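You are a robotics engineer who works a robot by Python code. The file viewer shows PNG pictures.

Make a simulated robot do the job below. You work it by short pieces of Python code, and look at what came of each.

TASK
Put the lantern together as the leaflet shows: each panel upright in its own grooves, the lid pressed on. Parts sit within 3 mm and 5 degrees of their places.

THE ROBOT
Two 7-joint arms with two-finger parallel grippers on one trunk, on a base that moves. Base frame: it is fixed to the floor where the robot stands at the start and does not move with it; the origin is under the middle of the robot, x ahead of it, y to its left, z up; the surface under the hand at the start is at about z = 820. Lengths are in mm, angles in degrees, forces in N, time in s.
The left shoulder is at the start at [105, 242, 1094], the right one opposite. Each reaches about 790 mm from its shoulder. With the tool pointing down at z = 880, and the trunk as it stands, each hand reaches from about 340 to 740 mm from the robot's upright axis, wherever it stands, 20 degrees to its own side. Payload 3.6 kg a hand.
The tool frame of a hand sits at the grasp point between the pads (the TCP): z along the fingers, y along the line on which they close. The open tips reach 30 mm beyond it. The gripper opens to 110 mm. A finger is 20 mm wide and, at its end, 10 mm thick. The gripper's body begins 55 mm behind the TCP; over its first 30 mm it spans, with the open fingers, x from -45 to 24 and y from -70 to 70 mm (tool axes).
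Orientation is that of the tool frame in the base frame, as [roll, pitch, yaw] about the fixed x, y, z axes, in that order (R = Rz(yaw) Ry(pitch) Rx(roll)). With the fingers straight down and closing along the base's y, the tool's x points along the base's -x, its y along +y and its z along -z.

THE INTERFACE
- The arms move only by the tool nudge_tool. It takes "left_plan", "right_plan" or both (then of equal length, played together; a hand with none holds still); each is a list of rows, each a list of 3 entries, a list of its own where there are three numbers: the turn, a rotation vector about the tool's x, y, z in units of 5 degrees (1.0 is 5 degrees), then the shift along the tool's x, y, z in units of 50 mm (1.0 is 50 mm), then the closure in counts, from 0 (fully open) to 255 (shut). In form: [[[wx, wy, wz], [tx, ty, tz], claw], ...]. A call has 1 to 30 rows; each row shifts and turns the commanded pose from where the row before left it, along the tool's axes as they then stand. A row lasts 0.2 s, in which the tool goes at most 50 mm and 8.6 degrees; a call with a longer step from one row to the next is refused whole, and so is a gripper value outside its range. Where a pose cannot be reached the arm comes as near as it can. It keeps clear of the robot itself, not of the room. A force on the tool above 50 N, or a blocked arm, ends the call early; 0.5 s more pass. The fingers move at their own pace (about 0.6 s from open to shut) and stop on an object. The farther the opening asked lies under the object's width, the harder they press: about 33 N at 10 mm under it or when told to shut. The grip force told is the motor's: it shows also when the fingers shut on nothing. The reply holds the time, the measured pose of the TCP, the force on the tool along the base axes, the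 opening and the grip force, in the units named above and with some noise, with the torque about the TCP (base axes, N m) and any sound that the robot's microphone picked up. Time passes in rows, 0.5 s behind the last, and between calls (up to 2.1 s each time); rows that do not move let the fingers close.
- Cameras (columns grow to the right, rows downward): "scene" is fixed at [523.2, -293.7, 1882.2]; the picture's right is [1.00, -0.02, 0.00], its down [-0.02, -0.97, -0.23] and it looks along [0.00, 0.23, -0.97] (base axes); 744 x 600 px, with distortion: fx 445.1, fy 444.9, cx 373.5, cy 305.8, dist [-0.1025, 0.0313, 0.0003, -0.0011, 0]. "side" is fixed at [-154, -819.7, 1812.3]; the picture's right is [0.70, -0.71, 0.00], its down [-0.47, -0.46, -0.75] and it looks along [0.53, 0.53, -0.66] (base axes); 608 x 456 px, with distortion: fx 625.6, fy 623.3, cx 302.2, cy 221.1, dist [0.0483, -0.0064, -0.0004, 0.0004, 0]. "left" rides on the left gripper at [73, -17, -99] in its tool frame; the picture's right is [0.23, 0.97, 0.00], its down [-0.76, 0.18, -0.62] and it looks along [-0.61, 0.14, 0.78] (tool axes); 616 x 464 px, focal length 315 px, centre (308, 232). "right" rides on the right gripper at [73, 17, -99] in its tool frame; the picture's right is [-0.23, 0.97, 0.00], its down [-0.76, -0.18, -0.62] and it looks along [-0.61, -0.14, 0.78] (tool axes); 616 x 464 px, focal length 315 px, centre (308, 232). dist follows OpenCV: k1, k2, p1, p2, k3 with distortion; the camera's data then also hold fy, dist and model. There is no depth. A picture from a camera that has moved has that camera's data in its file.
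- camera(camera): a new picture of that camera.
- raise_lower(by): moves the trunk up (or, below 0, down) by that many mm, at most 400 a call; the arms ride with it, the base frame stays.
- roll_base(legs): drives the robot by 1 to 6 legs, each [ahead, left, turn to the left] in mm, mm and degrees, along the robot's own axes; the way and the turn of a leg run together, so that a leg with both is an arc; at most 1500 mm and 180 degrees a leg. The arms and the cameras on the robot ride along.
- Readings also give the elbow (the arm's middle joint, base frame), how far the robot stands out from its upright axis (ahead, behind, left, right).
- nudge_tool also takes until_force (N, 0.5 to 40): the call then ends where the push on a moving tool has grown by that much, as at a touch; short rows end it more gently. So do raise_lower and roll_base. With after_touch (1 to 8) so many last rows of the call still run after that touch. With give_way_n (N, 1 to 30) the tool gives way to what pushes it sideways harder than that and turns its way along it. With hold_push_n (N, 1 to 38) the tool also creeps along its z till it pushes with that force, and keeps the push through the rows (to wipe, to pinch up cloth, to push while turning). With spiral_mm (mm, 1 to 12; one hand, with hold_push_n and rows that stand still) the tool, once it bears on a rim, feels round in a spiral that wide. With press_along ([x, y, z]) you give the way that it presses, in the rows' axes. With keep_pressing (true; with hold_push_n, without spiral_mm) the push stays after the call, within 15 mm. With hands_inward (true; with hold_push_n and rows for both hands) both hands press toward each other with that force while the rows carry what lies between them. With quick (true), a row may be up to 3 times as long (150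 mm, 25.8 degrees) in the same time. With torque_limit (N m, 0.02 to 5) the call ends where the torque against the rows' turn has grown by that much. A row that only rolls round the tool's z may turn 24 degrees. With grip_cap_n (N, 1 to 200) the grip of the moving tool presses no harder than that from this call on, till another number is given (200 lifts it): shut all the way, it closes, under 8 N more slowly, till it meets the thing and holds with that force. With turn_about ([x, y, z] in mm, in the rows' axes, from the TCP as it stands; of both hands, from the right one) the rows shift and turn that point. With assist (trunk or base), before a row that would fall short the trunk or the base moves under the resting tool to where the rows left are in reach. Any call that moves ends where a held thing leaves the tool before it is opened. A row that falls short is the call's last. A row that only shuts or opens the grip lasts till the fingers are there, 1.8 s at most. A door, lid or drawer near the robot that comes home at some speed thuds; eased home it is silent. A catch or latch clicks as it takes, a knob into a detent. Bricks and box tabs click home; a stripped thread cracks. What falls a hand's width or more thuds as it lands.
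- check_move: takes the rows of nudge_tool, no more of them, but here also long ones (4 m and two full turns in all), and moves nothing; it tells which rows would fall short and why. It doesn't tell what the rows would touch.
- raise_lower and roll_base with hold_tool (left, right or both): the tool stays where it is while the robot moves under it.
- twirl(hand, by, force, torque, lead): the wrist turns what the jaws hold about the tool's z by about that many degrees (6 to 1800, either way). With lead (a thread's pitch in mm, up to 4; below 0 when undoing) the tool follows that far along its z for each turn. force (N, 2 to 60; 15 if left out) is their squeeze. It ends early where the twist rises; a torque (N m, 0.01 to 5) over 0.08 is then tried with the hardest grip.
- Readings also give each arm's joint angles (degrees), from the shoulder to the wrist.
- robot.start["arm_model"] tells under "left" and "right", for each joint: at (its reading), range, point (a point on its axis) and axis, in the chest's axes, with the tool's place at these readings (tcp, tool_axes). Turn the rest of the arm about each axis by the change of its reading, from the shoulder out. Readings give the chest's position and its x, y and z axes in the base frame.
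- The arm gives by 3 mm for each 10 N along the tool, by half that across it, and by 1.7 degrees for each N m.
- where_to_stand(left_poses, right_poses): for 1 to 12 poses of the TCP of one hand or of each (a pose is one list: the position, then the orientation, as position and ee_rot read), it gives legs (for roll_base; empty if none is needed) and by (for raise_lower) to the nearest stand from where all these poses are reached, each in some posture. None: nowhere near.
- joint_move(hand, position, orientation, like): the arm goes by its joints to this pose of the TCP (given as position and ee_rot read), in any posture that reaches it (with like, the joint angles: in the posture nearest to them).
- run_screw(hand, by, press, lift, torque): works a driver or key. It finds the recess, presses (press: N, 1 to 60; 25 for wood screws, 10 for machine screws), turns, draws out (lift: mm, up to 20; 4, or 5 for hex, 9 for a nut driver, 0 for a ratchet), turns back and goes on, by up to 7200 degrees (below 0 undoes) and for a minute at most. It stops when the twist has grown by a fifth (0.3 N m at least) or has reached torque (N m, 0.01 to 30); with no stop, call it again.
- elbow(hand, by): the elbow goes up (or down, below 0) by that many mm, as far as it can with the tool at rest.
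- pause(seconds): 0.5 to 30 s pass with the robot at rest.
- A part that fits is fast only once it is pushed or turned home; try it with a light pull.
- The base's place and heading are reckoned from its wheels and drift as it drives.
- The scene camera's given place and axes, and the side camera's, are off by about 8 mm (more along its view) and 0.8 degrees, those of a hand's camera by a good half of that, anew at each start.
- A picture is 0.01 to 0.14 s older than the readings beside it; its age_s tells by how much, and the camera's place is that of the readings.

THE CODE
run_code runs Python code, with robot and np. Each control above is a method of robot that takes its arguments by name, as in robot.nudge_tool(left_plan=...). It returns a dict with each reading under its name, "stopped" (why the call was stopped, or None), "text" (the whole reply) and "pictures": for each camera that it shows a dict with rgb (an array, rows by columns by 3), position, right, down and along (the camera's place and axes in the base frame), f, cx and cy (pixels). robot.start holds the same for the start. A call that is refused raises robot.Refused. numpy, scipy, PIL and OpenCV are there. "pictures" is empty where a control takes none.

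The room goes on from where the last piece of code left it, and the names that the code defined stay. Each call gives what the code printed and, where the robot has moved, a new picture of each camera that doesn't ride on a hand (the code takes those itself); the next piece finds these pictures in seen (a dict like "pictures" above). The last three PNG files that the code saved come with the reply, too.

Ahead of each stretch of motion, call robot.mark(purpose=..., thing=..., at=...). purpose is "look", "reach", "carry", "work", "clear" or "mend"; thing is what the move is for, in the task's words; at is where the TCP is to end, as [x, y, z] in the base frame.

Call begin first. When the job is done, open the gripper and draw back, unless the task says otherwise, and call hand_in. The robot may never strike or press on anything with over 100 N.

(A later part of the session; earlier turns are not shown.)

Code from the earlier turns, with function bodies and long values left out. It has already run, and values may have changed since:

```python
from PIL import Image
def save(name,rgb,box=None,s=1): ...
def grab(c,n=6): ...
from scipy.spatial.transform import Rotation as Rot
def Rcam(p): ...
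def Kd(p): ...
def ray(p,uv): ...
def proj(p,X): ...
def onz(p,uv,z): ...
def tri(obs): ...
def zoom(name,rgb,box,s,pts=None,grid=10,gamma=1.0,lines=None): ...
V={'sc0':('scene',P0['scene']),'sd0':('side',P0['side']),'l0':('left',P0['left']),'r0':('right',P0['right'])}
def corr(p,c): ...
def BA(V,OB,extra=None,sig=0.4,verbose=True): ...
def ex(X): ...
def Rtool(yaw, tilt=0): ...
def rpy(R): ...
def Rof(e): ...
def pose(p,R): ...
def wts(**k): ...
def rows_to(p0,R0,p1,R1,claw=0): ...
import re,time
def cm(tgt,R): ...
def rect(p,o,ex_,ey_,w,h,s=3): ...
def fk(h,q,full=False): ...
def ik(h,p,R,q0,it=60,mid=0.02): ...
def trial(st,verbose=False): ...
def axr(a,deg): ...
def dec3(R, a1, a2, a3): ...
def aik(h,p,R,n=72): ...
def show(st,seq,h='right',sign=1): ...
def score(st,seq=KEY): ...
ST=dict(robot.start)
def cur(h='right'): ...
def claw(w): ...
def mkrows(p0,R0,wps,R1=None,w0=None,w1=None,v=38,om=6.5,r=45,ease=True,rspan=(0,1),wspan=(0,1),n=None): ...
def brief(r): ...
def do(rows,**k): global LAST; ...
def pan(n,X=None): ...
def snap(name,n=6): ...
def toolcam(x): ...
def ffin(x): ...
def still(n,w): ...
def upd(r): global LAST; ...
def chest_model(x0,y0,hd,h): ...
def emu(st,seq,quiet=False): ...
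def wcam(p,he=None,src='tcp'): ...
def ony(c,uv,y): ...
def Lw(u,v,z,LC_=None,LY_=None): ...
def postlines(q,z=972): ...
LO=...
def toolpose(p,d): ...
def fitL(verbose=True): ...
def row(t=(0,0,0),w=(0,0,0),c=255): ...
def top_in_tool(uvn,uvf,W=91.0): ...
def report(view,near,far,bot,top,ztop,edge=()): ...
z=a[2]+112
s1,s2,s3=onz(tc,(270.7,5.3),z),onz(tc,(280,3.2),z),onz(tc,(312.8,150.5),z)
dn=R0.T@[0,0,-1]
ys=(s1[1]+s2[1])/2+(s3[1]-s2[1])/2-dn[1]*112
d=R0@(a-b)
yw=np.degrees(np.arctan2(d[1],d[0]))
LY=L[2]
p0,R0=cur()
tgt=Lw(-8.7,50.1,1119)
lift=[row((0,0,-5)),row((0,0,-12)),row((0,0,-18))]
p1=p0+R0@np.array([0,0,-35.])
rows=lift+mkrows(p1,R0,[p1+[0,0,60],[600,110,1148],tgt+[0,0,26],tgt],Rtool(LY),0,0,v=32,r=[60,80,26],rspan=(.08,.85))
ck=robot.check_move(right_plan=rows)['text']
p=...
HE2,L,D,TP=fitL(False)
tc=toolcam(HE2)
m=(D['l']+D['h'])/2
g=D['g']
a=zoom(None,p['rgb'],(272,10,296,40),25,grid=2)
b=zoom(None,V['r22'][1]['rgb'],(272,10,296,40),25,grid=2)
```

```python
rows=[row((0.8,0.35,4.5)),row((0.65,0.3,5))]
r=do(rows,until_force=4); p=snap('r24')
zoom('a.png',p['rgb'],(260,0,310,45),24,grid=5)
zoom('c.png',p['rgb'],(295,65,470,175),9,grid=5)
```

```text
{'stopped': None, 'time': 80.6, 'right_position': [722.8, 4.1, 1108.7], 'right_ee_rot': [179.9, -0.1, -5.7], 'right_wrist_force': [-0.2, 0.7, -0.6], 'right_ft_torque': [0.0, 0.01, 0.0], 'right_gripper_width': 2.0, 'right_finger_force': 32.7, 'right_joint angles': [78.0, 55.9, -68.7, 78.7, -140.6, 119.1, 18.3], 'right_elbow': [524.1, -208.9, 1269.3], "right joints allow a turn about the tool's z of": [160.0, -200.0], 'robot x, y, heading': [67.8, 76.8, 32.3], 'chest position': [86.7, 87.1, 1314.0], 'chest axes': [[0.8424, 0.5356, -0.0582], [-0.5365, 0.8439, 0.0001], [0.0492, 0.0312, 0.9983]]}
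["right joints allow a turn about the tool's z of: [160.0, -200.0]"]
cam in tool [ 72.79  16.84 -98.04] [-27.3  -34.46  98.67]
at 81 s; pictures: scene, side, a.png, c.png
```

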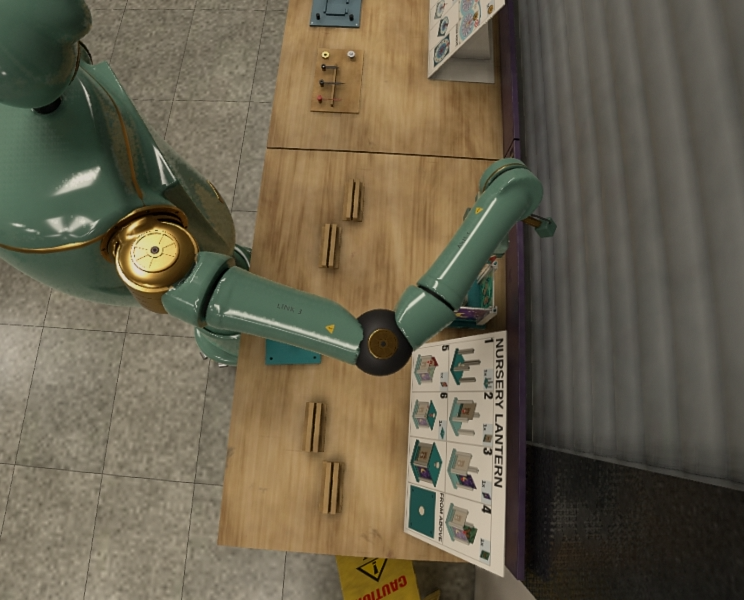

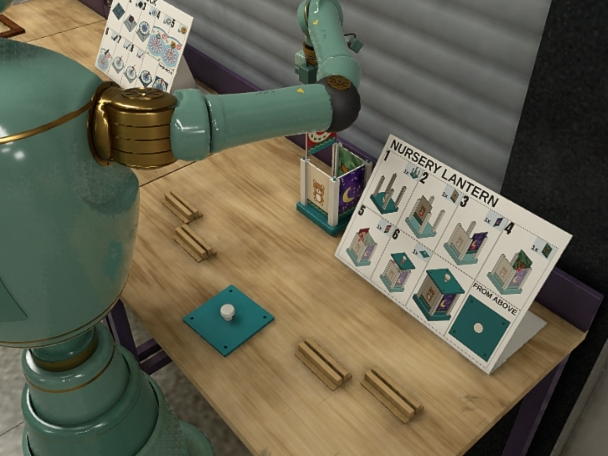

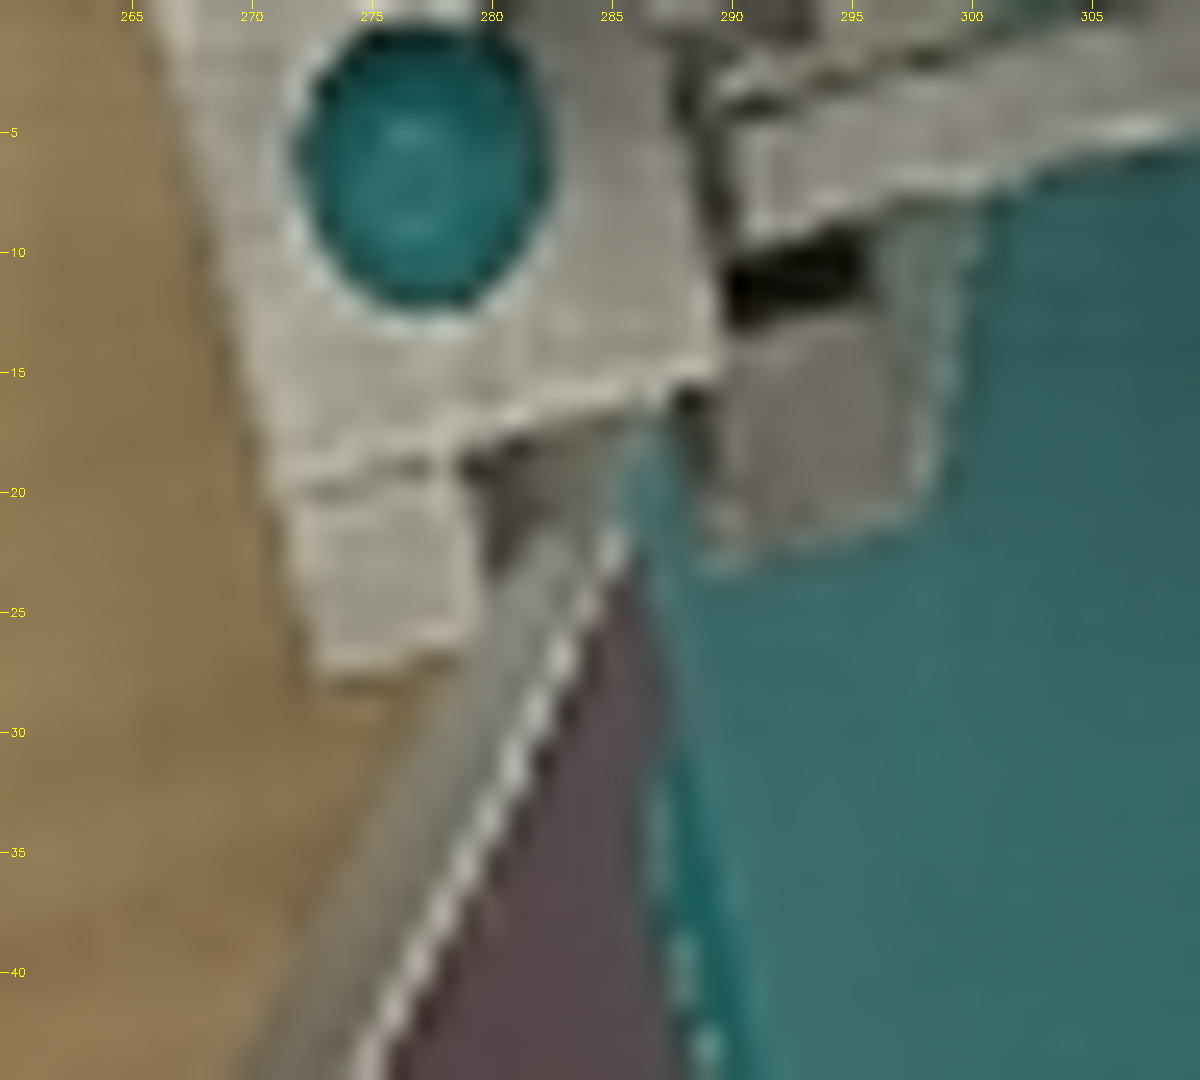

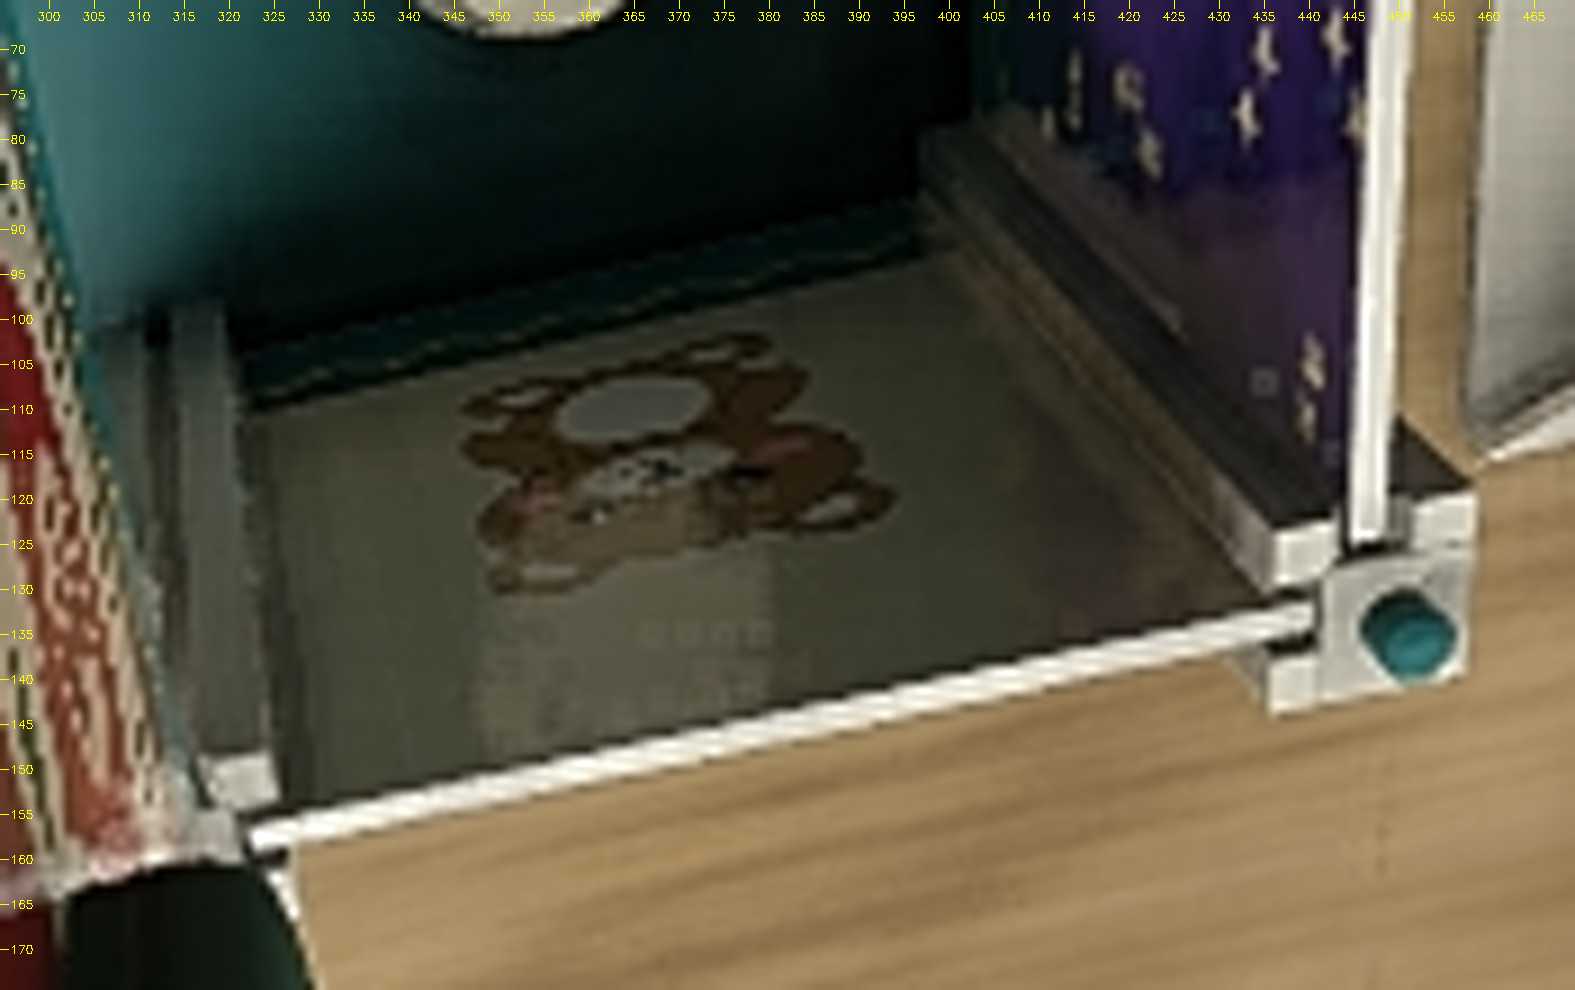

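```python
LO['r24']=[(1,'p',1,'p','P',(277.2,6.3)),(1,'i',1,'o','T',(272.7,28)),(1,'i',1,'h','T',(279.8,26.2)),(1,'i',1,'l','T',(290.3,23.2)),(1,'i',1,'i','T',(298.3,21)),(1,'l',1,'i','T',(296,12)),(1,'g',1,'h','T',(278.7,18.3)),(1,'g',1,'o','T',(270.8,20)),(1,'g',1,'l','T',(288.3,15.7)),
(-1,'i',1,'i','T',(324.3,147.8)),(-1,'l',1,'i','T',(325.7,153.6)),(-1,'i',1,'i','B',(319.3,97.7)),
(-1,'p',-1,'p','P',(451.2,135)),(-1,'i',-1,'o','T',(458.7,119)),(-1,'o',-1,'o','T',(457.5,139.5)),(-1,'o',-1,'i','T',(435.7,144.3)),(-1,'i',-1,'i','T',(436,123.5)),(-1,'i',-1,'l','T',(443.2,122)),(-1,'i',-1,'i','B',(397,79.5))]
HE2,L,D,TP=fitL(False); tc=toolcam(HE2); m=(D['l']+D['h'])/2; g=D['g']; print(L,D['T'])
G=report('r24',(g,m),(-g,m),(283.8,21.4),(257.8,72),0.8)
```

```text
[726.97040256 -46.34486811  -5.6509742 ] 974.0788646893852
groove near [ 55.92   0.15 135.22] far [-3.6490e+01  6.0000e-02  1.3504e+02] dir [-2.5e-01  3.0e-02  1.3e+02]
panel bottom [5.392e+01 7.000e-02 1.308e+02] top [53.78  0.26  0.8 ] dir [  0.14  -0.19 130.  ] edge []
at 81 s; pictures: none, as the robot has not moved
```

```python
rows=[row((1.0,-0.1,1)),row((0.3,0,1.5)),row((0,0,2.5))]+[row((-0.008,0,4))]*3
r=do(rows,until_force=4); p=snap('r25')
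zoom('a.png',p['rgb'],(230,0,490,200),6,grid=10)
```

```text
{'stopped': "stopped in row 5 (right hand): the force on the tool changed by as much as was asked; the commanded pose now lies on the row's line, as far along as the tool got", 'time': 82.1, 'right_position': [725.1, 2.8, 1104.5], 'right_ee_rot': [180.0, -0.1, -5.6], 'right_wrist_force': [-0.3, -0.2, -0.8], 'right_ft_torque': [-0.02, -0.01, 0.01], 'right_gripper_width': 2.0, 'right_finger_force': 32.9, 'right_joint angles': [77.7, 55.6, -68.7, 77.8, -140.5, 118.4, 18.1], 'right_elbow': [528.8, -204.0, 1271.0], "right joints allow a turn about the tool's z of": [160.0, -200.0], 'robot x, y, heading': [67.8, 76.8, 32.3], 'chest position': [86.4, 87.0, 1314.0], 'chest axes': [[0.8425, 0.5356, -0.058], [-0.5365, 0.8439, -0.0001], [0.0489, 0.0312, 0.9983]]}
["right joints allow a turn about the tool's z of: [160.0, -200.0]", "stopped in row 5 (right hand): the force on the tool changed by as much as was asked; the commanded pose now lies on the row's line, as far along as the tool got"]
cam in tool [ 72.78  17.   -98.67] [-27.38 -34.41  98.81]
at 82 s; pictures: scene, side, a.png
```

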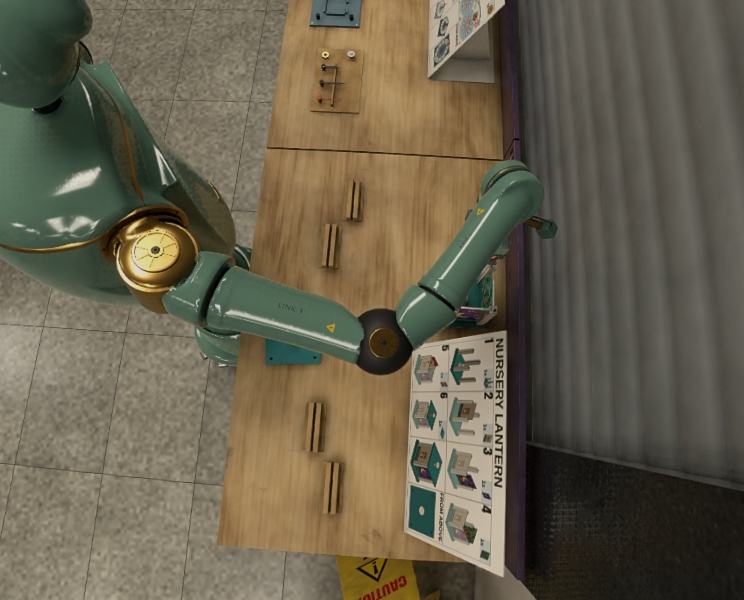

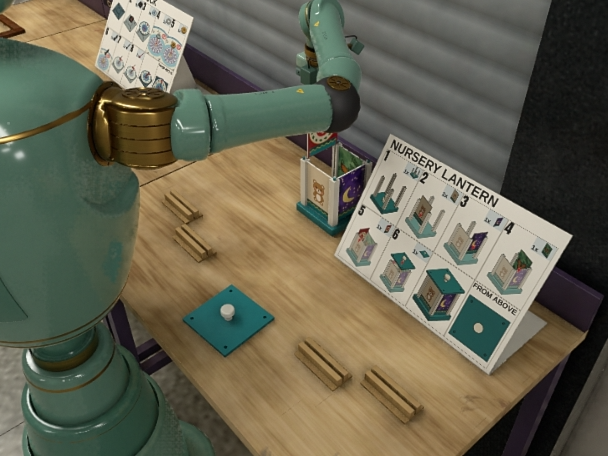

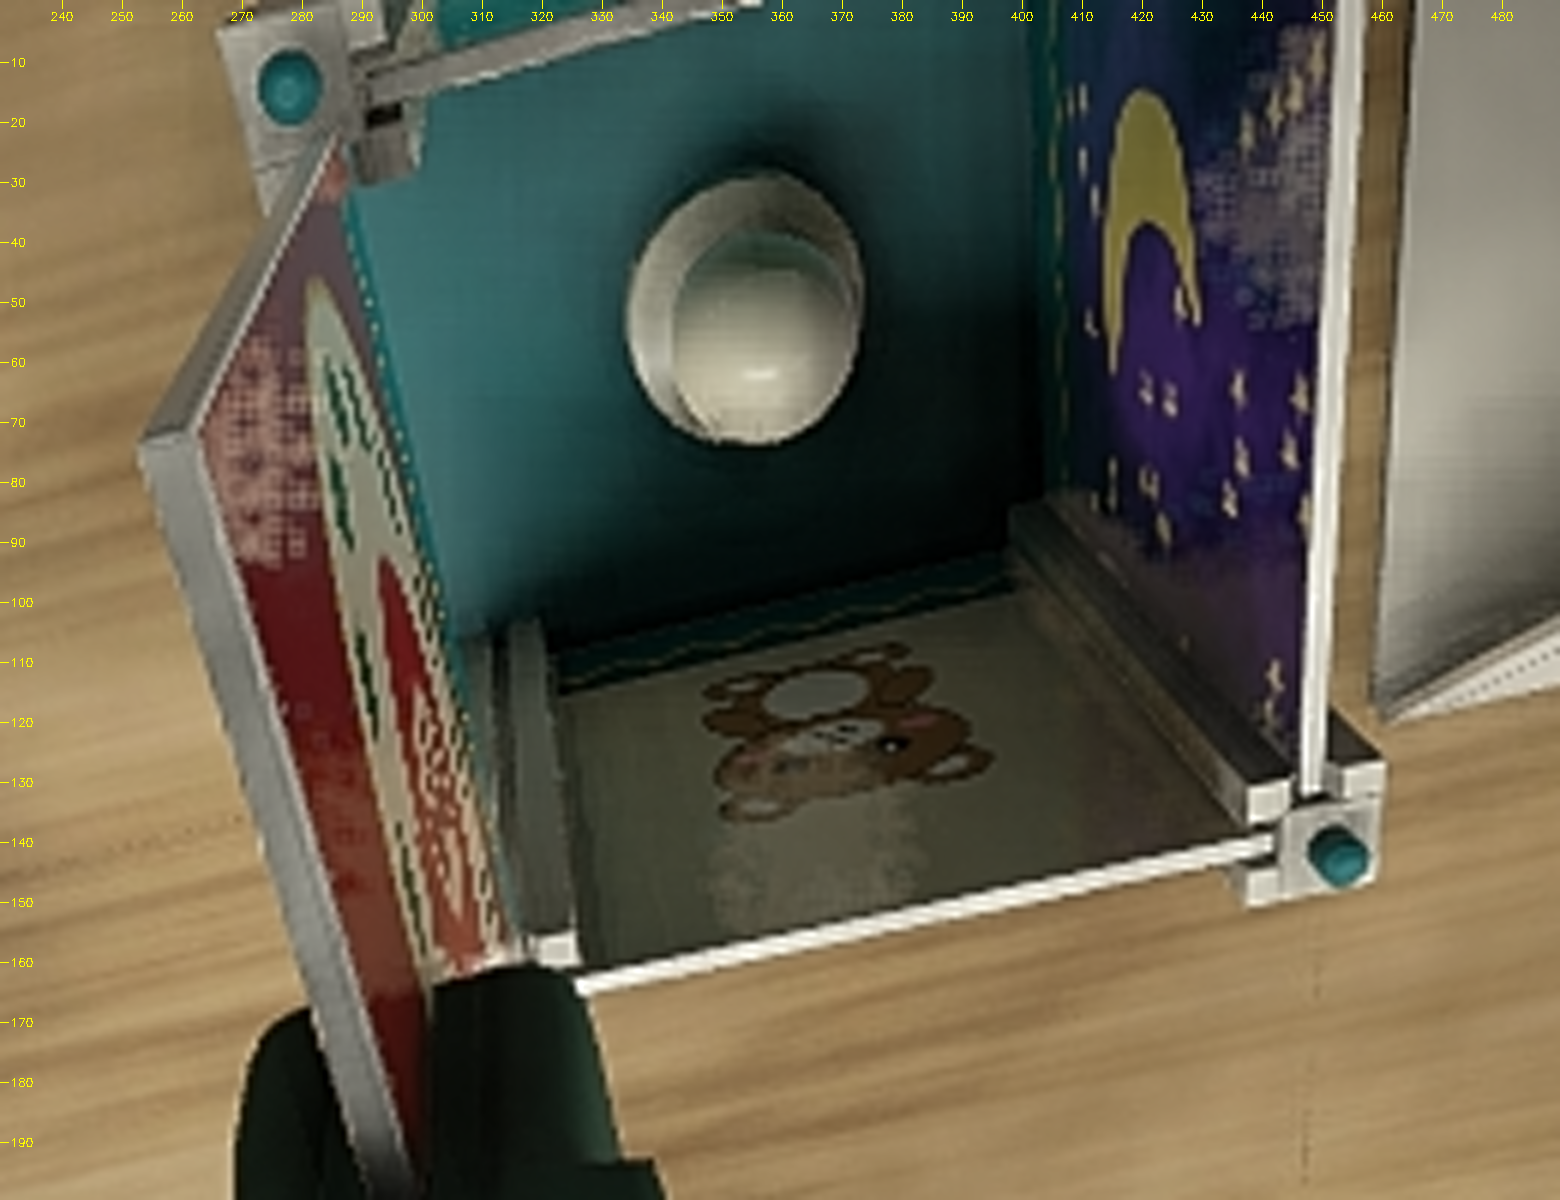

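```python
p2=grab('right',6); print(np.abs(p2['rgb']-p['rgb'])[:200,250:330].mean())
zoom('a.png',p['rgb'],(260,0,310,45),24,grid=5,gamma=.9)
zoom('c.png',p['rgb'],(295,65,470,175),9,grid=5)
```

```text
0.49689582
at 82 s; pictures: a.png, c.png
```

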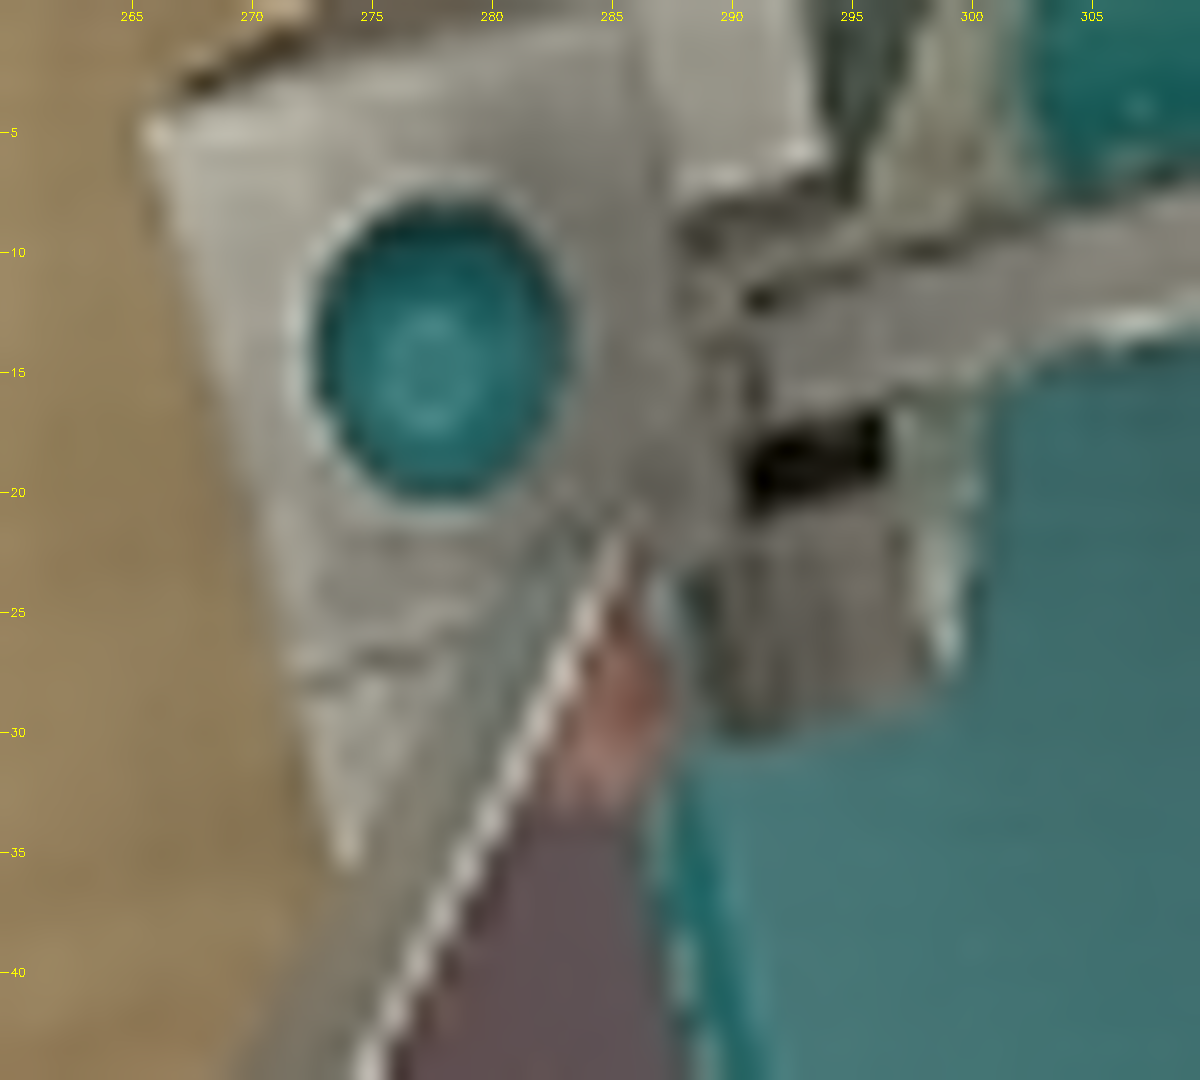

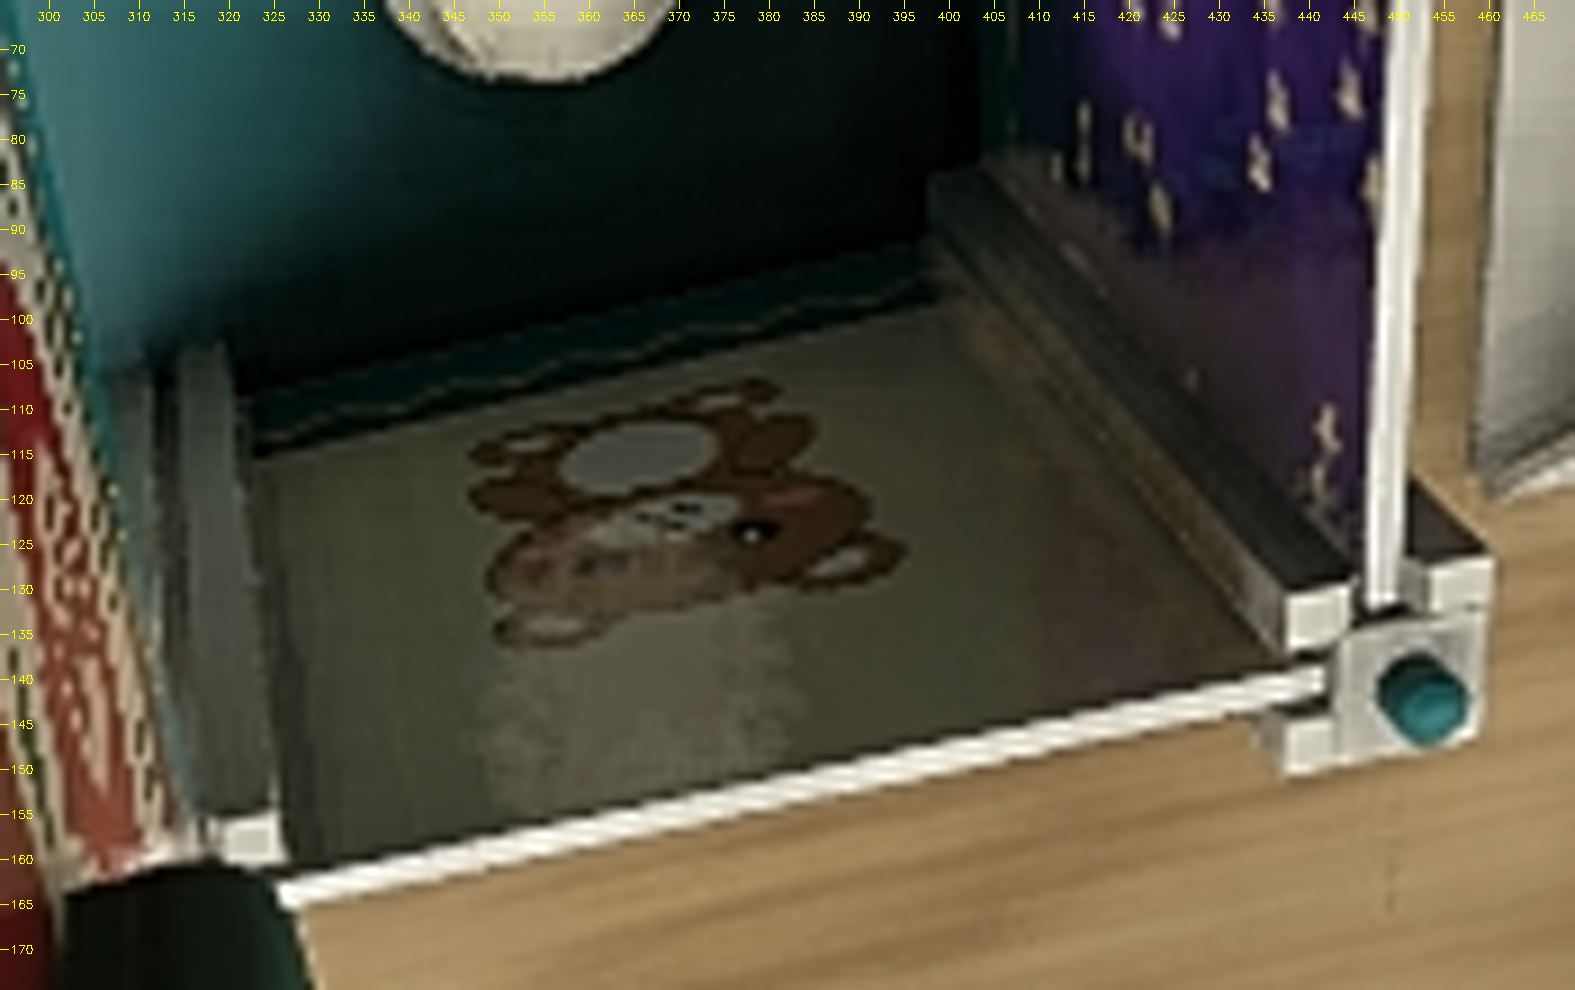

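```python
robot.mark(purpose='carry',thing='red panel',at=[723.0,3.5,974])
rows=[row((-0.3,0,0))]*10+[row()]*2
r=do(rows,hold_push_n=2); p=snap('r26')
zoom('a.png',p['rgb'],(230,0,490,200),6,grid=10)
```

```text
{'stopped': None, 'time': 84.7, 'right_position': [722.7, 2.9, 1099.0], 'right_ee_rot': [-179.9, -0.5, -5.6], 'right_wrist_force': [1.4, 0.4, -0.4], 'right_mean force': [1.06, -0.07, 0.21], 'right_ft_torque': [0.01, -0.13, -0.03], 'right_gripper_width': 2.0, 'right_finger_force': 33.2, 'right_joint angles': [76.6, 56.0, -68.3, 79.0, -140.4, 117.4, 19.3], 'right_elbow': [525.1, -206.1, 1266.7], "right joints allow a turn about the tool's z of": [160.0, -200.0], 'robot x, y, heading': [67.8, 76.8, 32.3], 'chest position': [86.8, 87.0, 1314.1], 'chest axes': [[0.8424, 0.5356, -0.0582], [-0.5365, 0.8439, 0.0001], [0.0492, 0.0311, 0.9983]]}
['left_mean force: [0.04, 0.03, 0.15]', 'right_mean force: [1.06, -0.07, 0.21]', "right joints allow a turn about the tool's z of: [160.0, -200.0]"]
cam in tool [ 73.16  16.65 -99.19] [-27.66 -34.5   98.72]
at 85 s; pictures: scene, side, a.png
```

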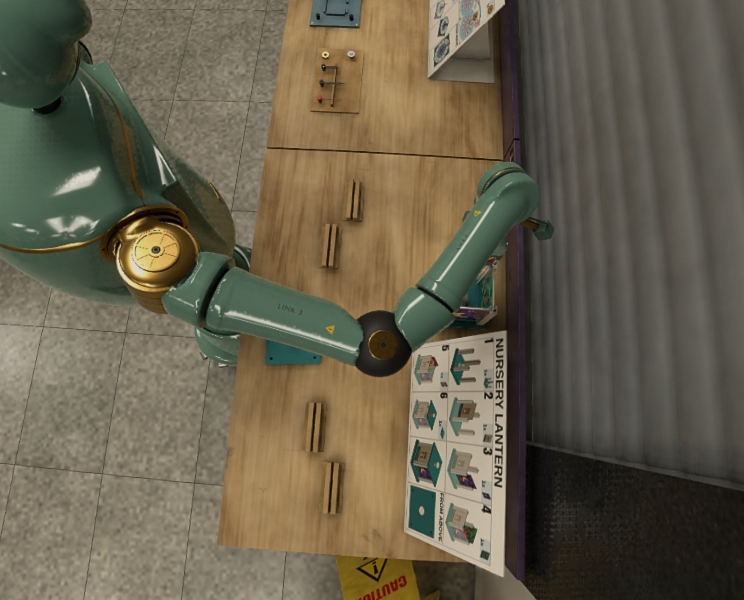

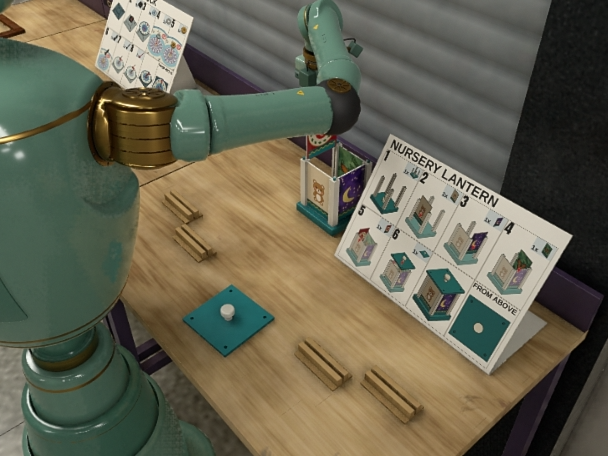

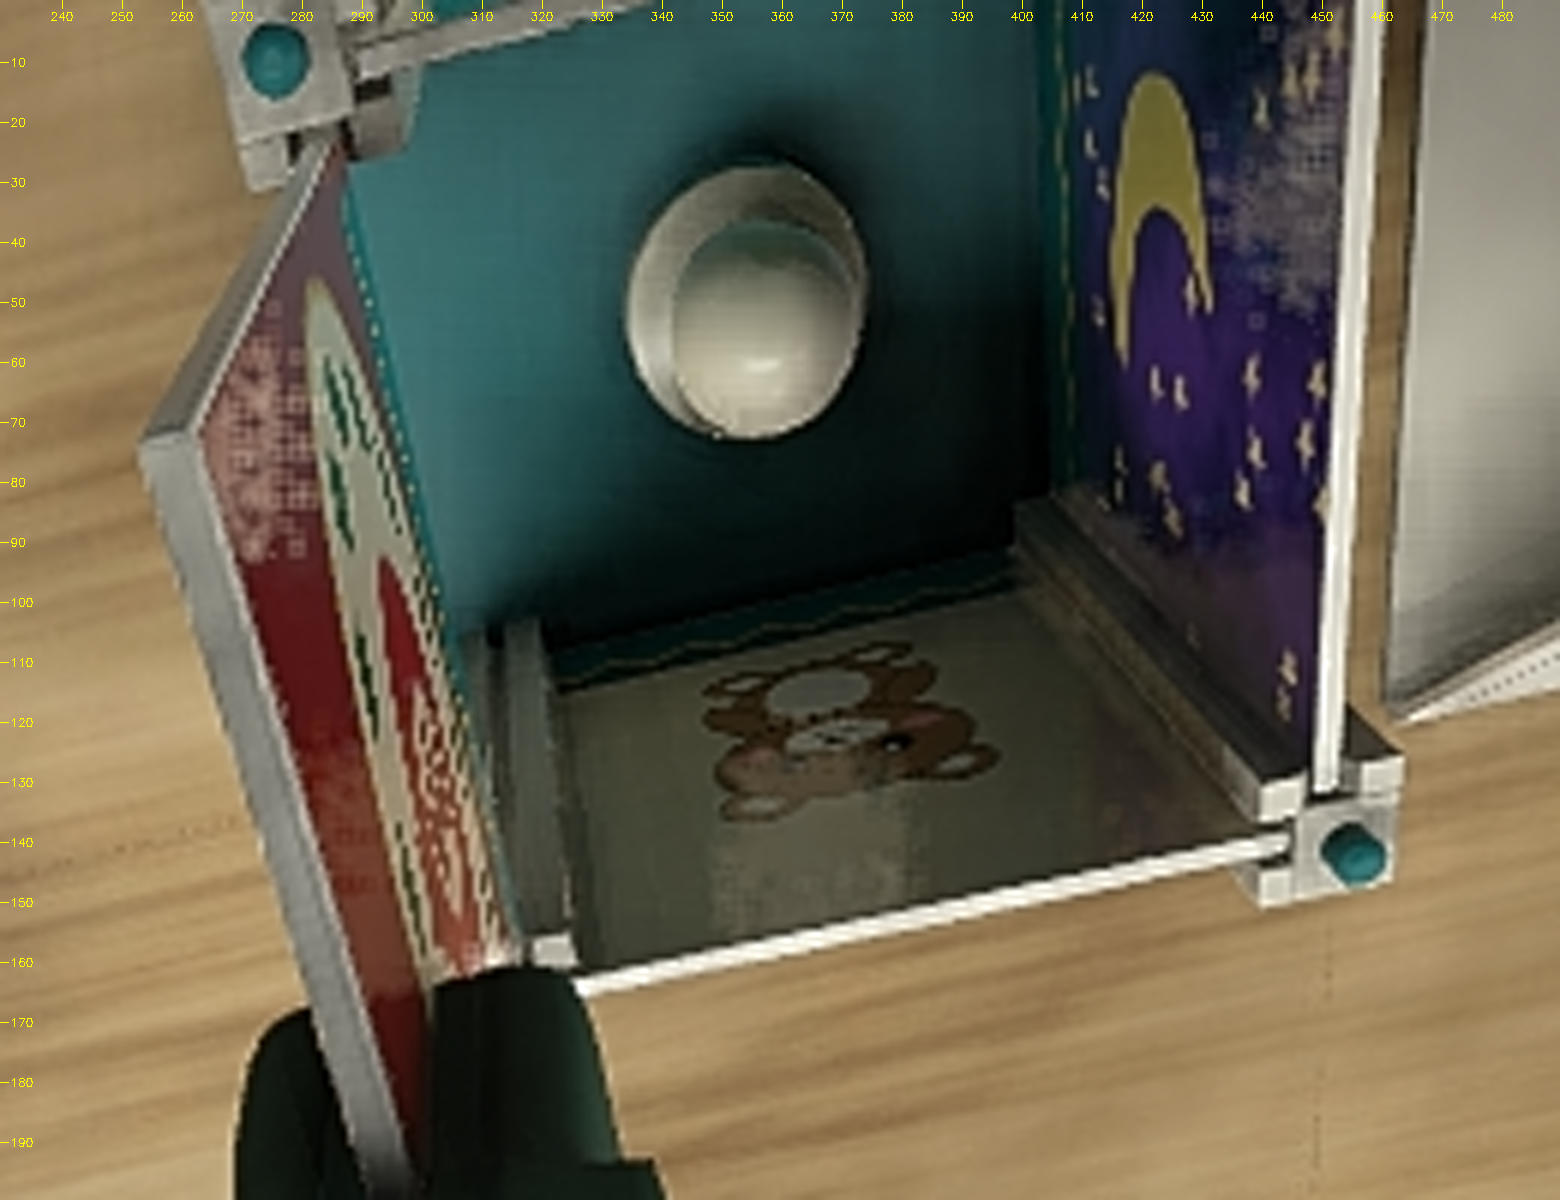

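```python
rows=[row((0.6,-0.15,4)),row((0.5,-0.15,5))]+[row((-0.008,0,5))]*24
r=do(rows,until_force=6); p=snap('r27')
zoom('a.png',p['rgb'],(150,0,616,330),3,grid=20)
```

```text
{'stopped': "stopped in row 26 (right hand): the force on the tool changed by as much as was asked; the commanded pose now lies on the row's line, as far along as the tool got", 'time': 90.7, 'right_position': [723.5, 4.1, 974.6], 'right_ee_rot': [179.9, -0.1, -5.7], 'right_wrist_force': [-1.2, -0.5, 1.9], 'right_ft_torque': [0.01, 0.02, -0.02], 'right_gripper_width': 2.0, 'right_finger_force': 33.3, 'right_joint angles': [62.0, 50.7, -65.9, 70.2, -138.4, 99.3, 24.1], 'right_elbow': [513.5, -194.1, 1208.2], "right joints allow a turn about the tool's z of": [160.0, -200.0], 'robot x, y, heading': [67.8, 76.8, 32.3], 'chest position': [86.2, 87.1, 1314.1], 'chest axes': [[0.8425, 0.5357, -0.0578], [-0.5366, 0.8439, -0.0002], [0.0487, 0.0312, 0.9983]]}
["right joints allow a turn about the tool's z of: [160.0, -200.0]", "stopped in row 26 (right hand): the force on the tool changed by as much as was asked; the commanded pose now lies on the row's line, as far along as the tool got"]
cam in tool [ 72.69  16.95 -97.14] [-27.4  -34.64  98.65]
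at 91 s; pictures: scene, side, a.png
```

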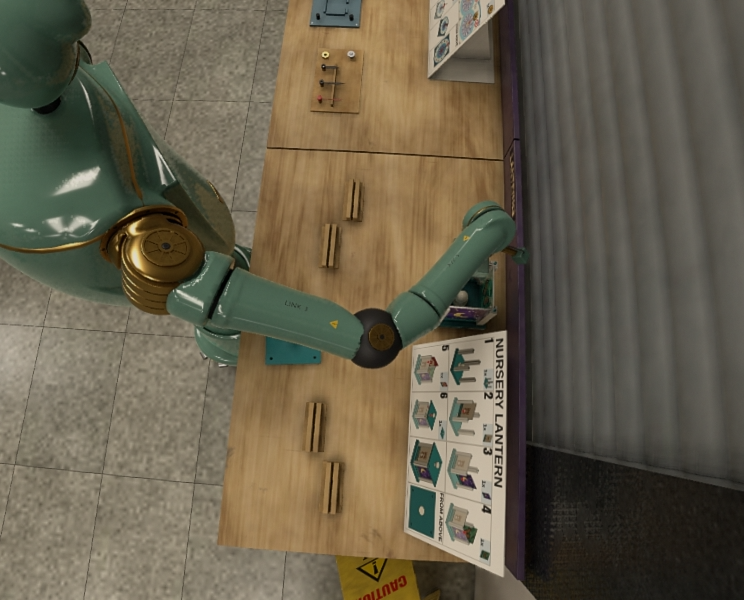

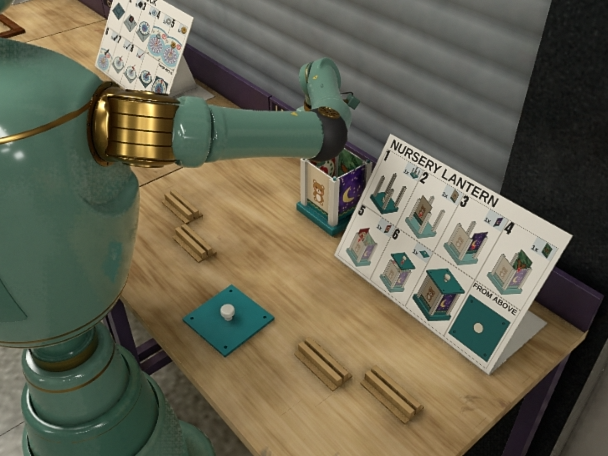

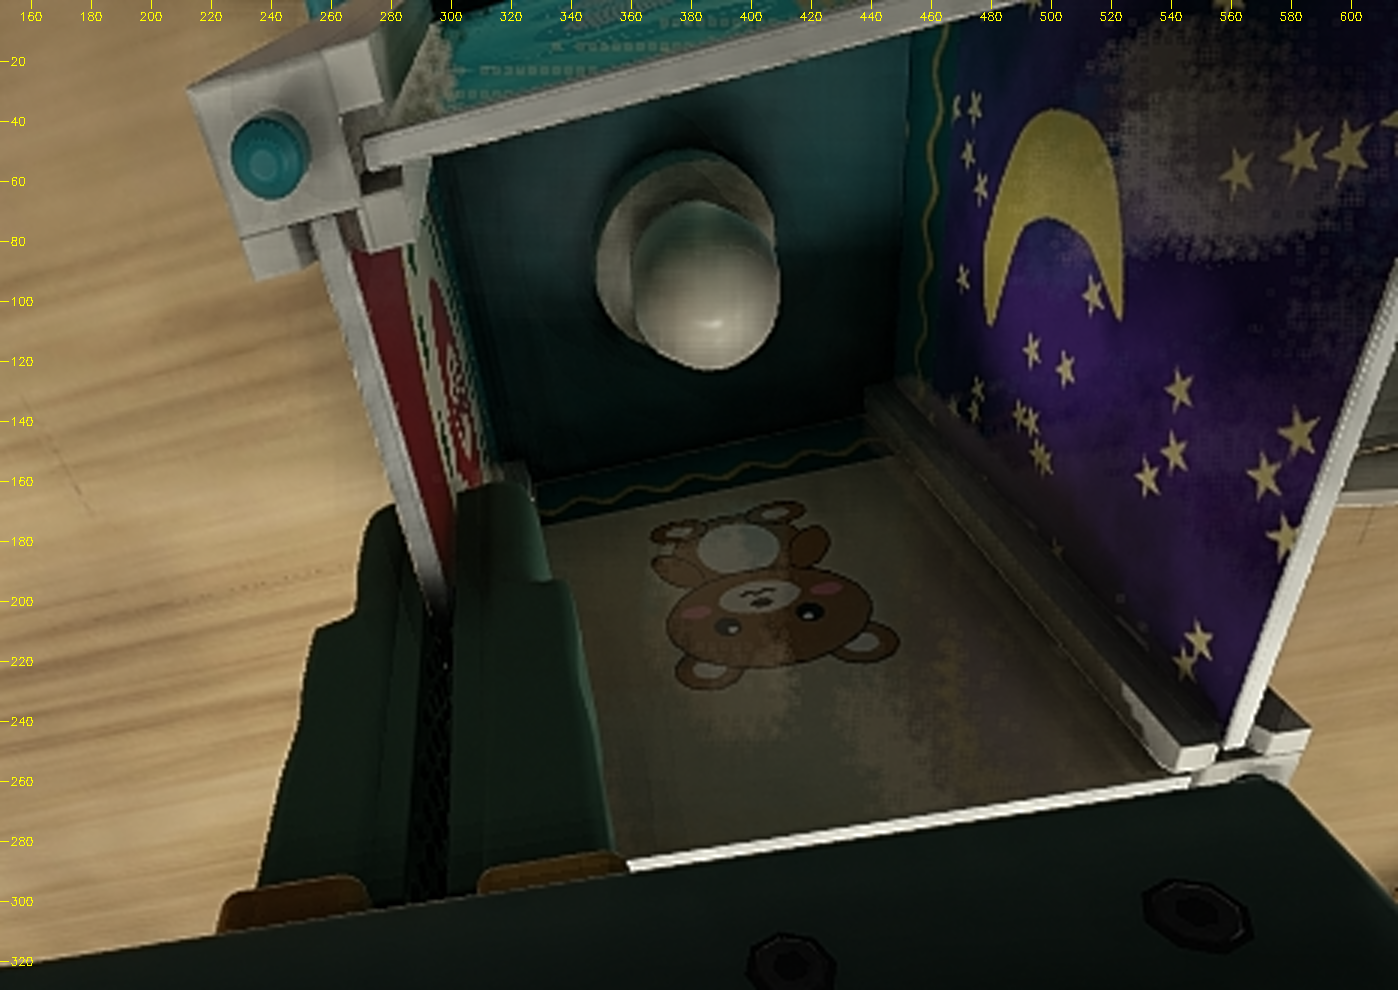

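```python
def chest_model(x0,y0,hd,h):
    k=max(0,1-h/287); Rz=Rot.from_euler('z',hd,degrees=True).as_matrix()
    return np.array([x0,y0,0])+Rz@np.array([86*k,0,1097+h]),Rz@Rot.from_euler('y',13.77*k,degrees=True).as_matrix()
LID=np.array([325.0,-122.0])
for yw in (0,45,90,135):
    seq=[('pre',(330,-122,915),yw),('lid',(*LID,860),yw),('up',(345,-122,900),yw),('top',(727,-46,1035),yw-5.6),('top',(727,-46,1008),yw-5.6)]
    res=[]
    for x0,y0 in [(68,77),(68,40),(68,0),(68,120),(30,77),(30,40)]:
        for hd in (10,15,20,25,32):
            for h in (218,300):
                s=score((x0,y0,hd,h),seq); res.append((s.min(),(x0,y0,hd,h),s))
    print('yaw',yw)
    for r_ in sorted(res,key=lambda r:-r[0])[:4]+[r for r in res if r[1][:2]==(68,77) and r[1][3]==218]: print('  ',r_[1],r_[2].round().astype(int))
```

```text
yaw 0
   (68, 120, 25, 300) [ 9 30 12 48 43]
   (68, 120, 20, 300) [ 8 10 11 36 28]
   (30, 40, 32, 300) [ 8 11 11 34 25]
   (68, 120, 10, 218) [ 7  8 11 35 30]
   (68, 77, 10, 218) [ 8  7 11 28 22]
   (68, 77, 15, 218) [ 5  3  8 45 42]
   (68, 77, 20, 218) [ 1 -1  4 47 47]
   (68, 77, 25, 218) [-1 -1 -1 46 46]
   (68, 77, 32, 218) [-1 -1 -1 44 44]
yaw 45
   (68, 120, 25, 300) [ 9 30 12 48 43]
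   (68, 120, 20, 300) [ 8 10 11 36 28]
   (30, 40, 32, 300) [ 8 11 11 34 25]
   (68, 120, 10, 218) [ 7  8 11 35 30]
   (68, 77, 10, 218) [ 8  7 11 28 22]
   (68, 77, 15, 218) [ 5  3  8 45 42]
   (68, 77, 20, 218) [ 1 -1  4 47 47]
   (68, 77, 25, 218) [-1 -1 -1 46 46]
   (68, 77, 32, 218) [-1 -1 -1 44 44]
yaw 90
   (68, 120, 25, 300) [ 9 30 12 48 43]
   (68, 120, 20, 300) [ 8 10 11 36 28]
   (30, 40, 32, 300) [ 8 11 11 34 25]
   (68, 120, 10, 218) [ 7  8 11 35 30]
   (68, 77, 10, 218) [ 8  7 11 28 22]
   (68, 77, 15, 218) [ 5  3  8 45 42]
   (68, 77, 20, 218) [ 1 -1  4 47 47]
   (68, 77, 25, 218) [-1 -1 -1 46 46]
   (68, 77, 32, 218) [-1 -1 -1 44 44]
yaw 135
   (68, 120, 20, 300) [ 8 10 11 36 28]
   (30, 40, 32, 300) [ 8 11 11 34 25]
   (68, 120, 10, 218) [ 7  8 11 35 30]
   (30, 77, 20, 218) [ 7  8 11 32 27]
   (68, 77, 10, 218) [ 8  7 11 28 22]
   (68, 77, 15, 218) [ 5  3  8 43 42]
   (68, 77, 20, 218) [ 1 -1  4 47 47]
   (68, 77, 25, 218) [-1 -1 -1 46 46]
   (68, 77, 32, 218) [-1 -1 -1 44 44]
at 91 s; pictures: none, as the robot has not moved
```

```python
def emu2(st,seq,first):
    # first: poses in the present frame before the drive
    b=ST['robot x, y, heading']; Rz=Rot.from_euler('z',b[2]-st[2],degrees=True).as_matrix()
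    p0,R0=cur(); rows=[]
    for t,y in first: rows+=rows_to(p0,R0,np.array(t,float),Rtool(y),200); p0,R0=np.array(t,float),Rtool(y)
    for t,y in seq:
        p1=np.array([b[0],b[1],0])+Rz@(np.array(t)-[st[0],st[1],0]); R1=Rz@Rtool(y)
        rows+=rows_to(p0,R0,p1,R1,200); p0,R0=p1,R1
    s=robot.check_move(right_plan=rows)['text']
    return re.sub(r'with assist.*?in reach','',s).replace('right hand would fall short: ','')
for st in [(68,77,12),(68,77,15),(68,110,12),(50,77,15),(35,77,18),(35,77,22),(20,60,25)]:
    for yw in (0,90):
        seq=[((430,-122,960),yw),((345,-122,925),yw),((326,-122,905),yw),((325,-122,860),yw),((326,-122,885),yw),((420,-110,960),yw),((600,-70,1050),yw-5.6),((727,-46,1045),yw-5.6),((727,-46,1005),yw-5.6),((727,-46,1070),yw-5.6)]
        c,Rc=chest_model(*st,218); dd=aik('right',Rc.T@(np.array([727,-46,1005.])-c),Rc.T@Rtool(yw))[2]
        print(st,yw,round(dd),emu2(st,seq,[((723,4,1025),-5.6),((560,20,1030),yw/2)])[:150])
```

```text
(68, 77, 12) 0 591 every row is in reach
(68, 77, 12) 90 591 every row is in reach
(68, 77, 15) 0 579 row 6 (row 6: joint 3, 5 at its end (1 is at the shoulder); short by 34.0 mm and 0.0 degrees; another posture of the arm reaches the last pose; )
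(68, 77, 15) 90 579 row 6 (row 6: joint 3, 5 at its end (1 is at the shoulder); short by 32.0 mm and 0.0 degrees; another posture of the arm reaches the last pose; )
(68, 110, 12) 0 586 row 6 (row 6: joint 5 at its end (1 is at the shoulder); short by 6.0 mm and 0.0 degrees; another posture of the arm reaches the last pose; )
(68, 110, 12) 90 586 every row is in reach
(50, 77, 15) 0 596 every row is in reach
(50, 77, 15) 90 597 every row is in reach
(35, 77, 18) 0 599 every row is in reach
(35, 77, 18) 90 599 every row is in reach
(35, 77, 22) 0 583 row 6 (row 6: joint 5 at its end (1 is at the shoulder); short by 21.0 mm and 0.0 degrees; another posture of the arm reaches the last pose; )
(35, 77, 22) 90 583 row 6 (row 6: joint 5 at its end (1 is at the shoulder); short by 17.0 mm and 0.0 degrees; another posture of the arm reaches the last pose; )
(20, 60, 25) 0 589 every row is in reach
(20, 60, 25) 90 589 every row is in reach
at 91 s; pictures: scene, side
```

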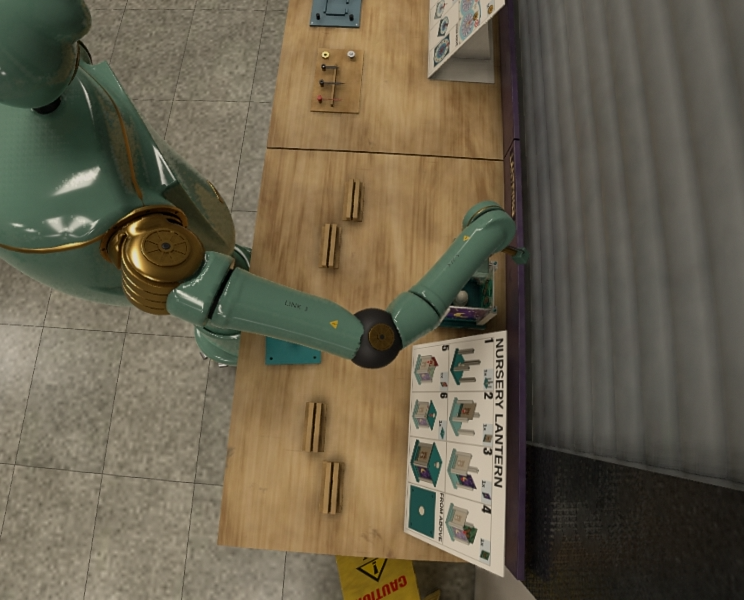

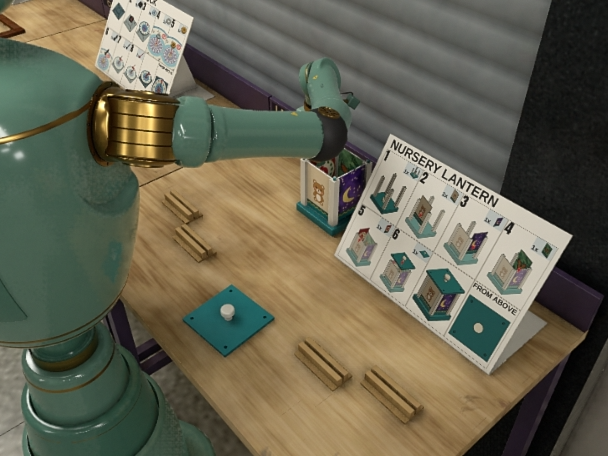

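```python
for hd in (8,5,2):
    st=(68,77,hd)
    seq=[((345,-122,935),90),((326,-122,910),90),((325,-122,860),90),((326,-122,885),90),((380,-135,960),80),((480,-200,1050),62)]
    print(hd,score((*st,218),[('a',(326,-122,910),90),('a',(325,-122,860),90)]).round(),emu2(st,seq,[((723,4,1025),-5.6),((600,30,1030),50),((460,45,985),90+32.3-hd)])[:200])
p0,R0=cur()
robot.mark(purpose='clear',thing='red panel',at=[float(p0[0]),float(p0[1]),1020])
cw=int(claw(16))
r=do([row(c=cw),row((0,0,-4),c=cw),row((0,0,-15),c=cw),row((0,0,-27),c=cw)])
p=snap('r28')
zoom('a.png',p['rgb'],(150,0,616,330),3,grid=20)
```

```text
8 [9. 9.] every row is in reach
5 [11. 11.] every row is in reach
2 [13. 13.] every row is in reach
{'stopped': None, 'time': 92.0, 'right_position': [724.0, 5.4, 1018.6], 'right_ee_rot': [180.0, -0.2, -5.7], 'right_wrist_force': [0.7, -0.1, 0.2], 'right_ft_torque': [0.04, 0.02, 0.02], 'right_gripper_width': 16.4, 'right_finger_force': 0.0, 'right_joint angles': [66.9, 53.5, -66.9, 74.9, -138.7, 105.5, 23.4], 'right_elbow': [519.8, -201.1, 1232.4], "right joints allow a turn about the tool's z of": [160.0, -200.0], 'robot x, y, heading': [67.7, 76.8, 32.4], 'chest position': [86.5, 87.1, 1314.1], 'chest axes': [[0.8424, 0.5357, -0.0581], [-0.5366, 0.8439, 0.0], [0.049, 0.0312, 0.9983]]}
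["right joints allow a turn about the tool's z of: [160.0, -200.0]"]
cam in tool [ 72.56  17.72 -99.45] [-27.47 -34.53  98.65]
at 92 s; pictures: scene, side, a.png
```

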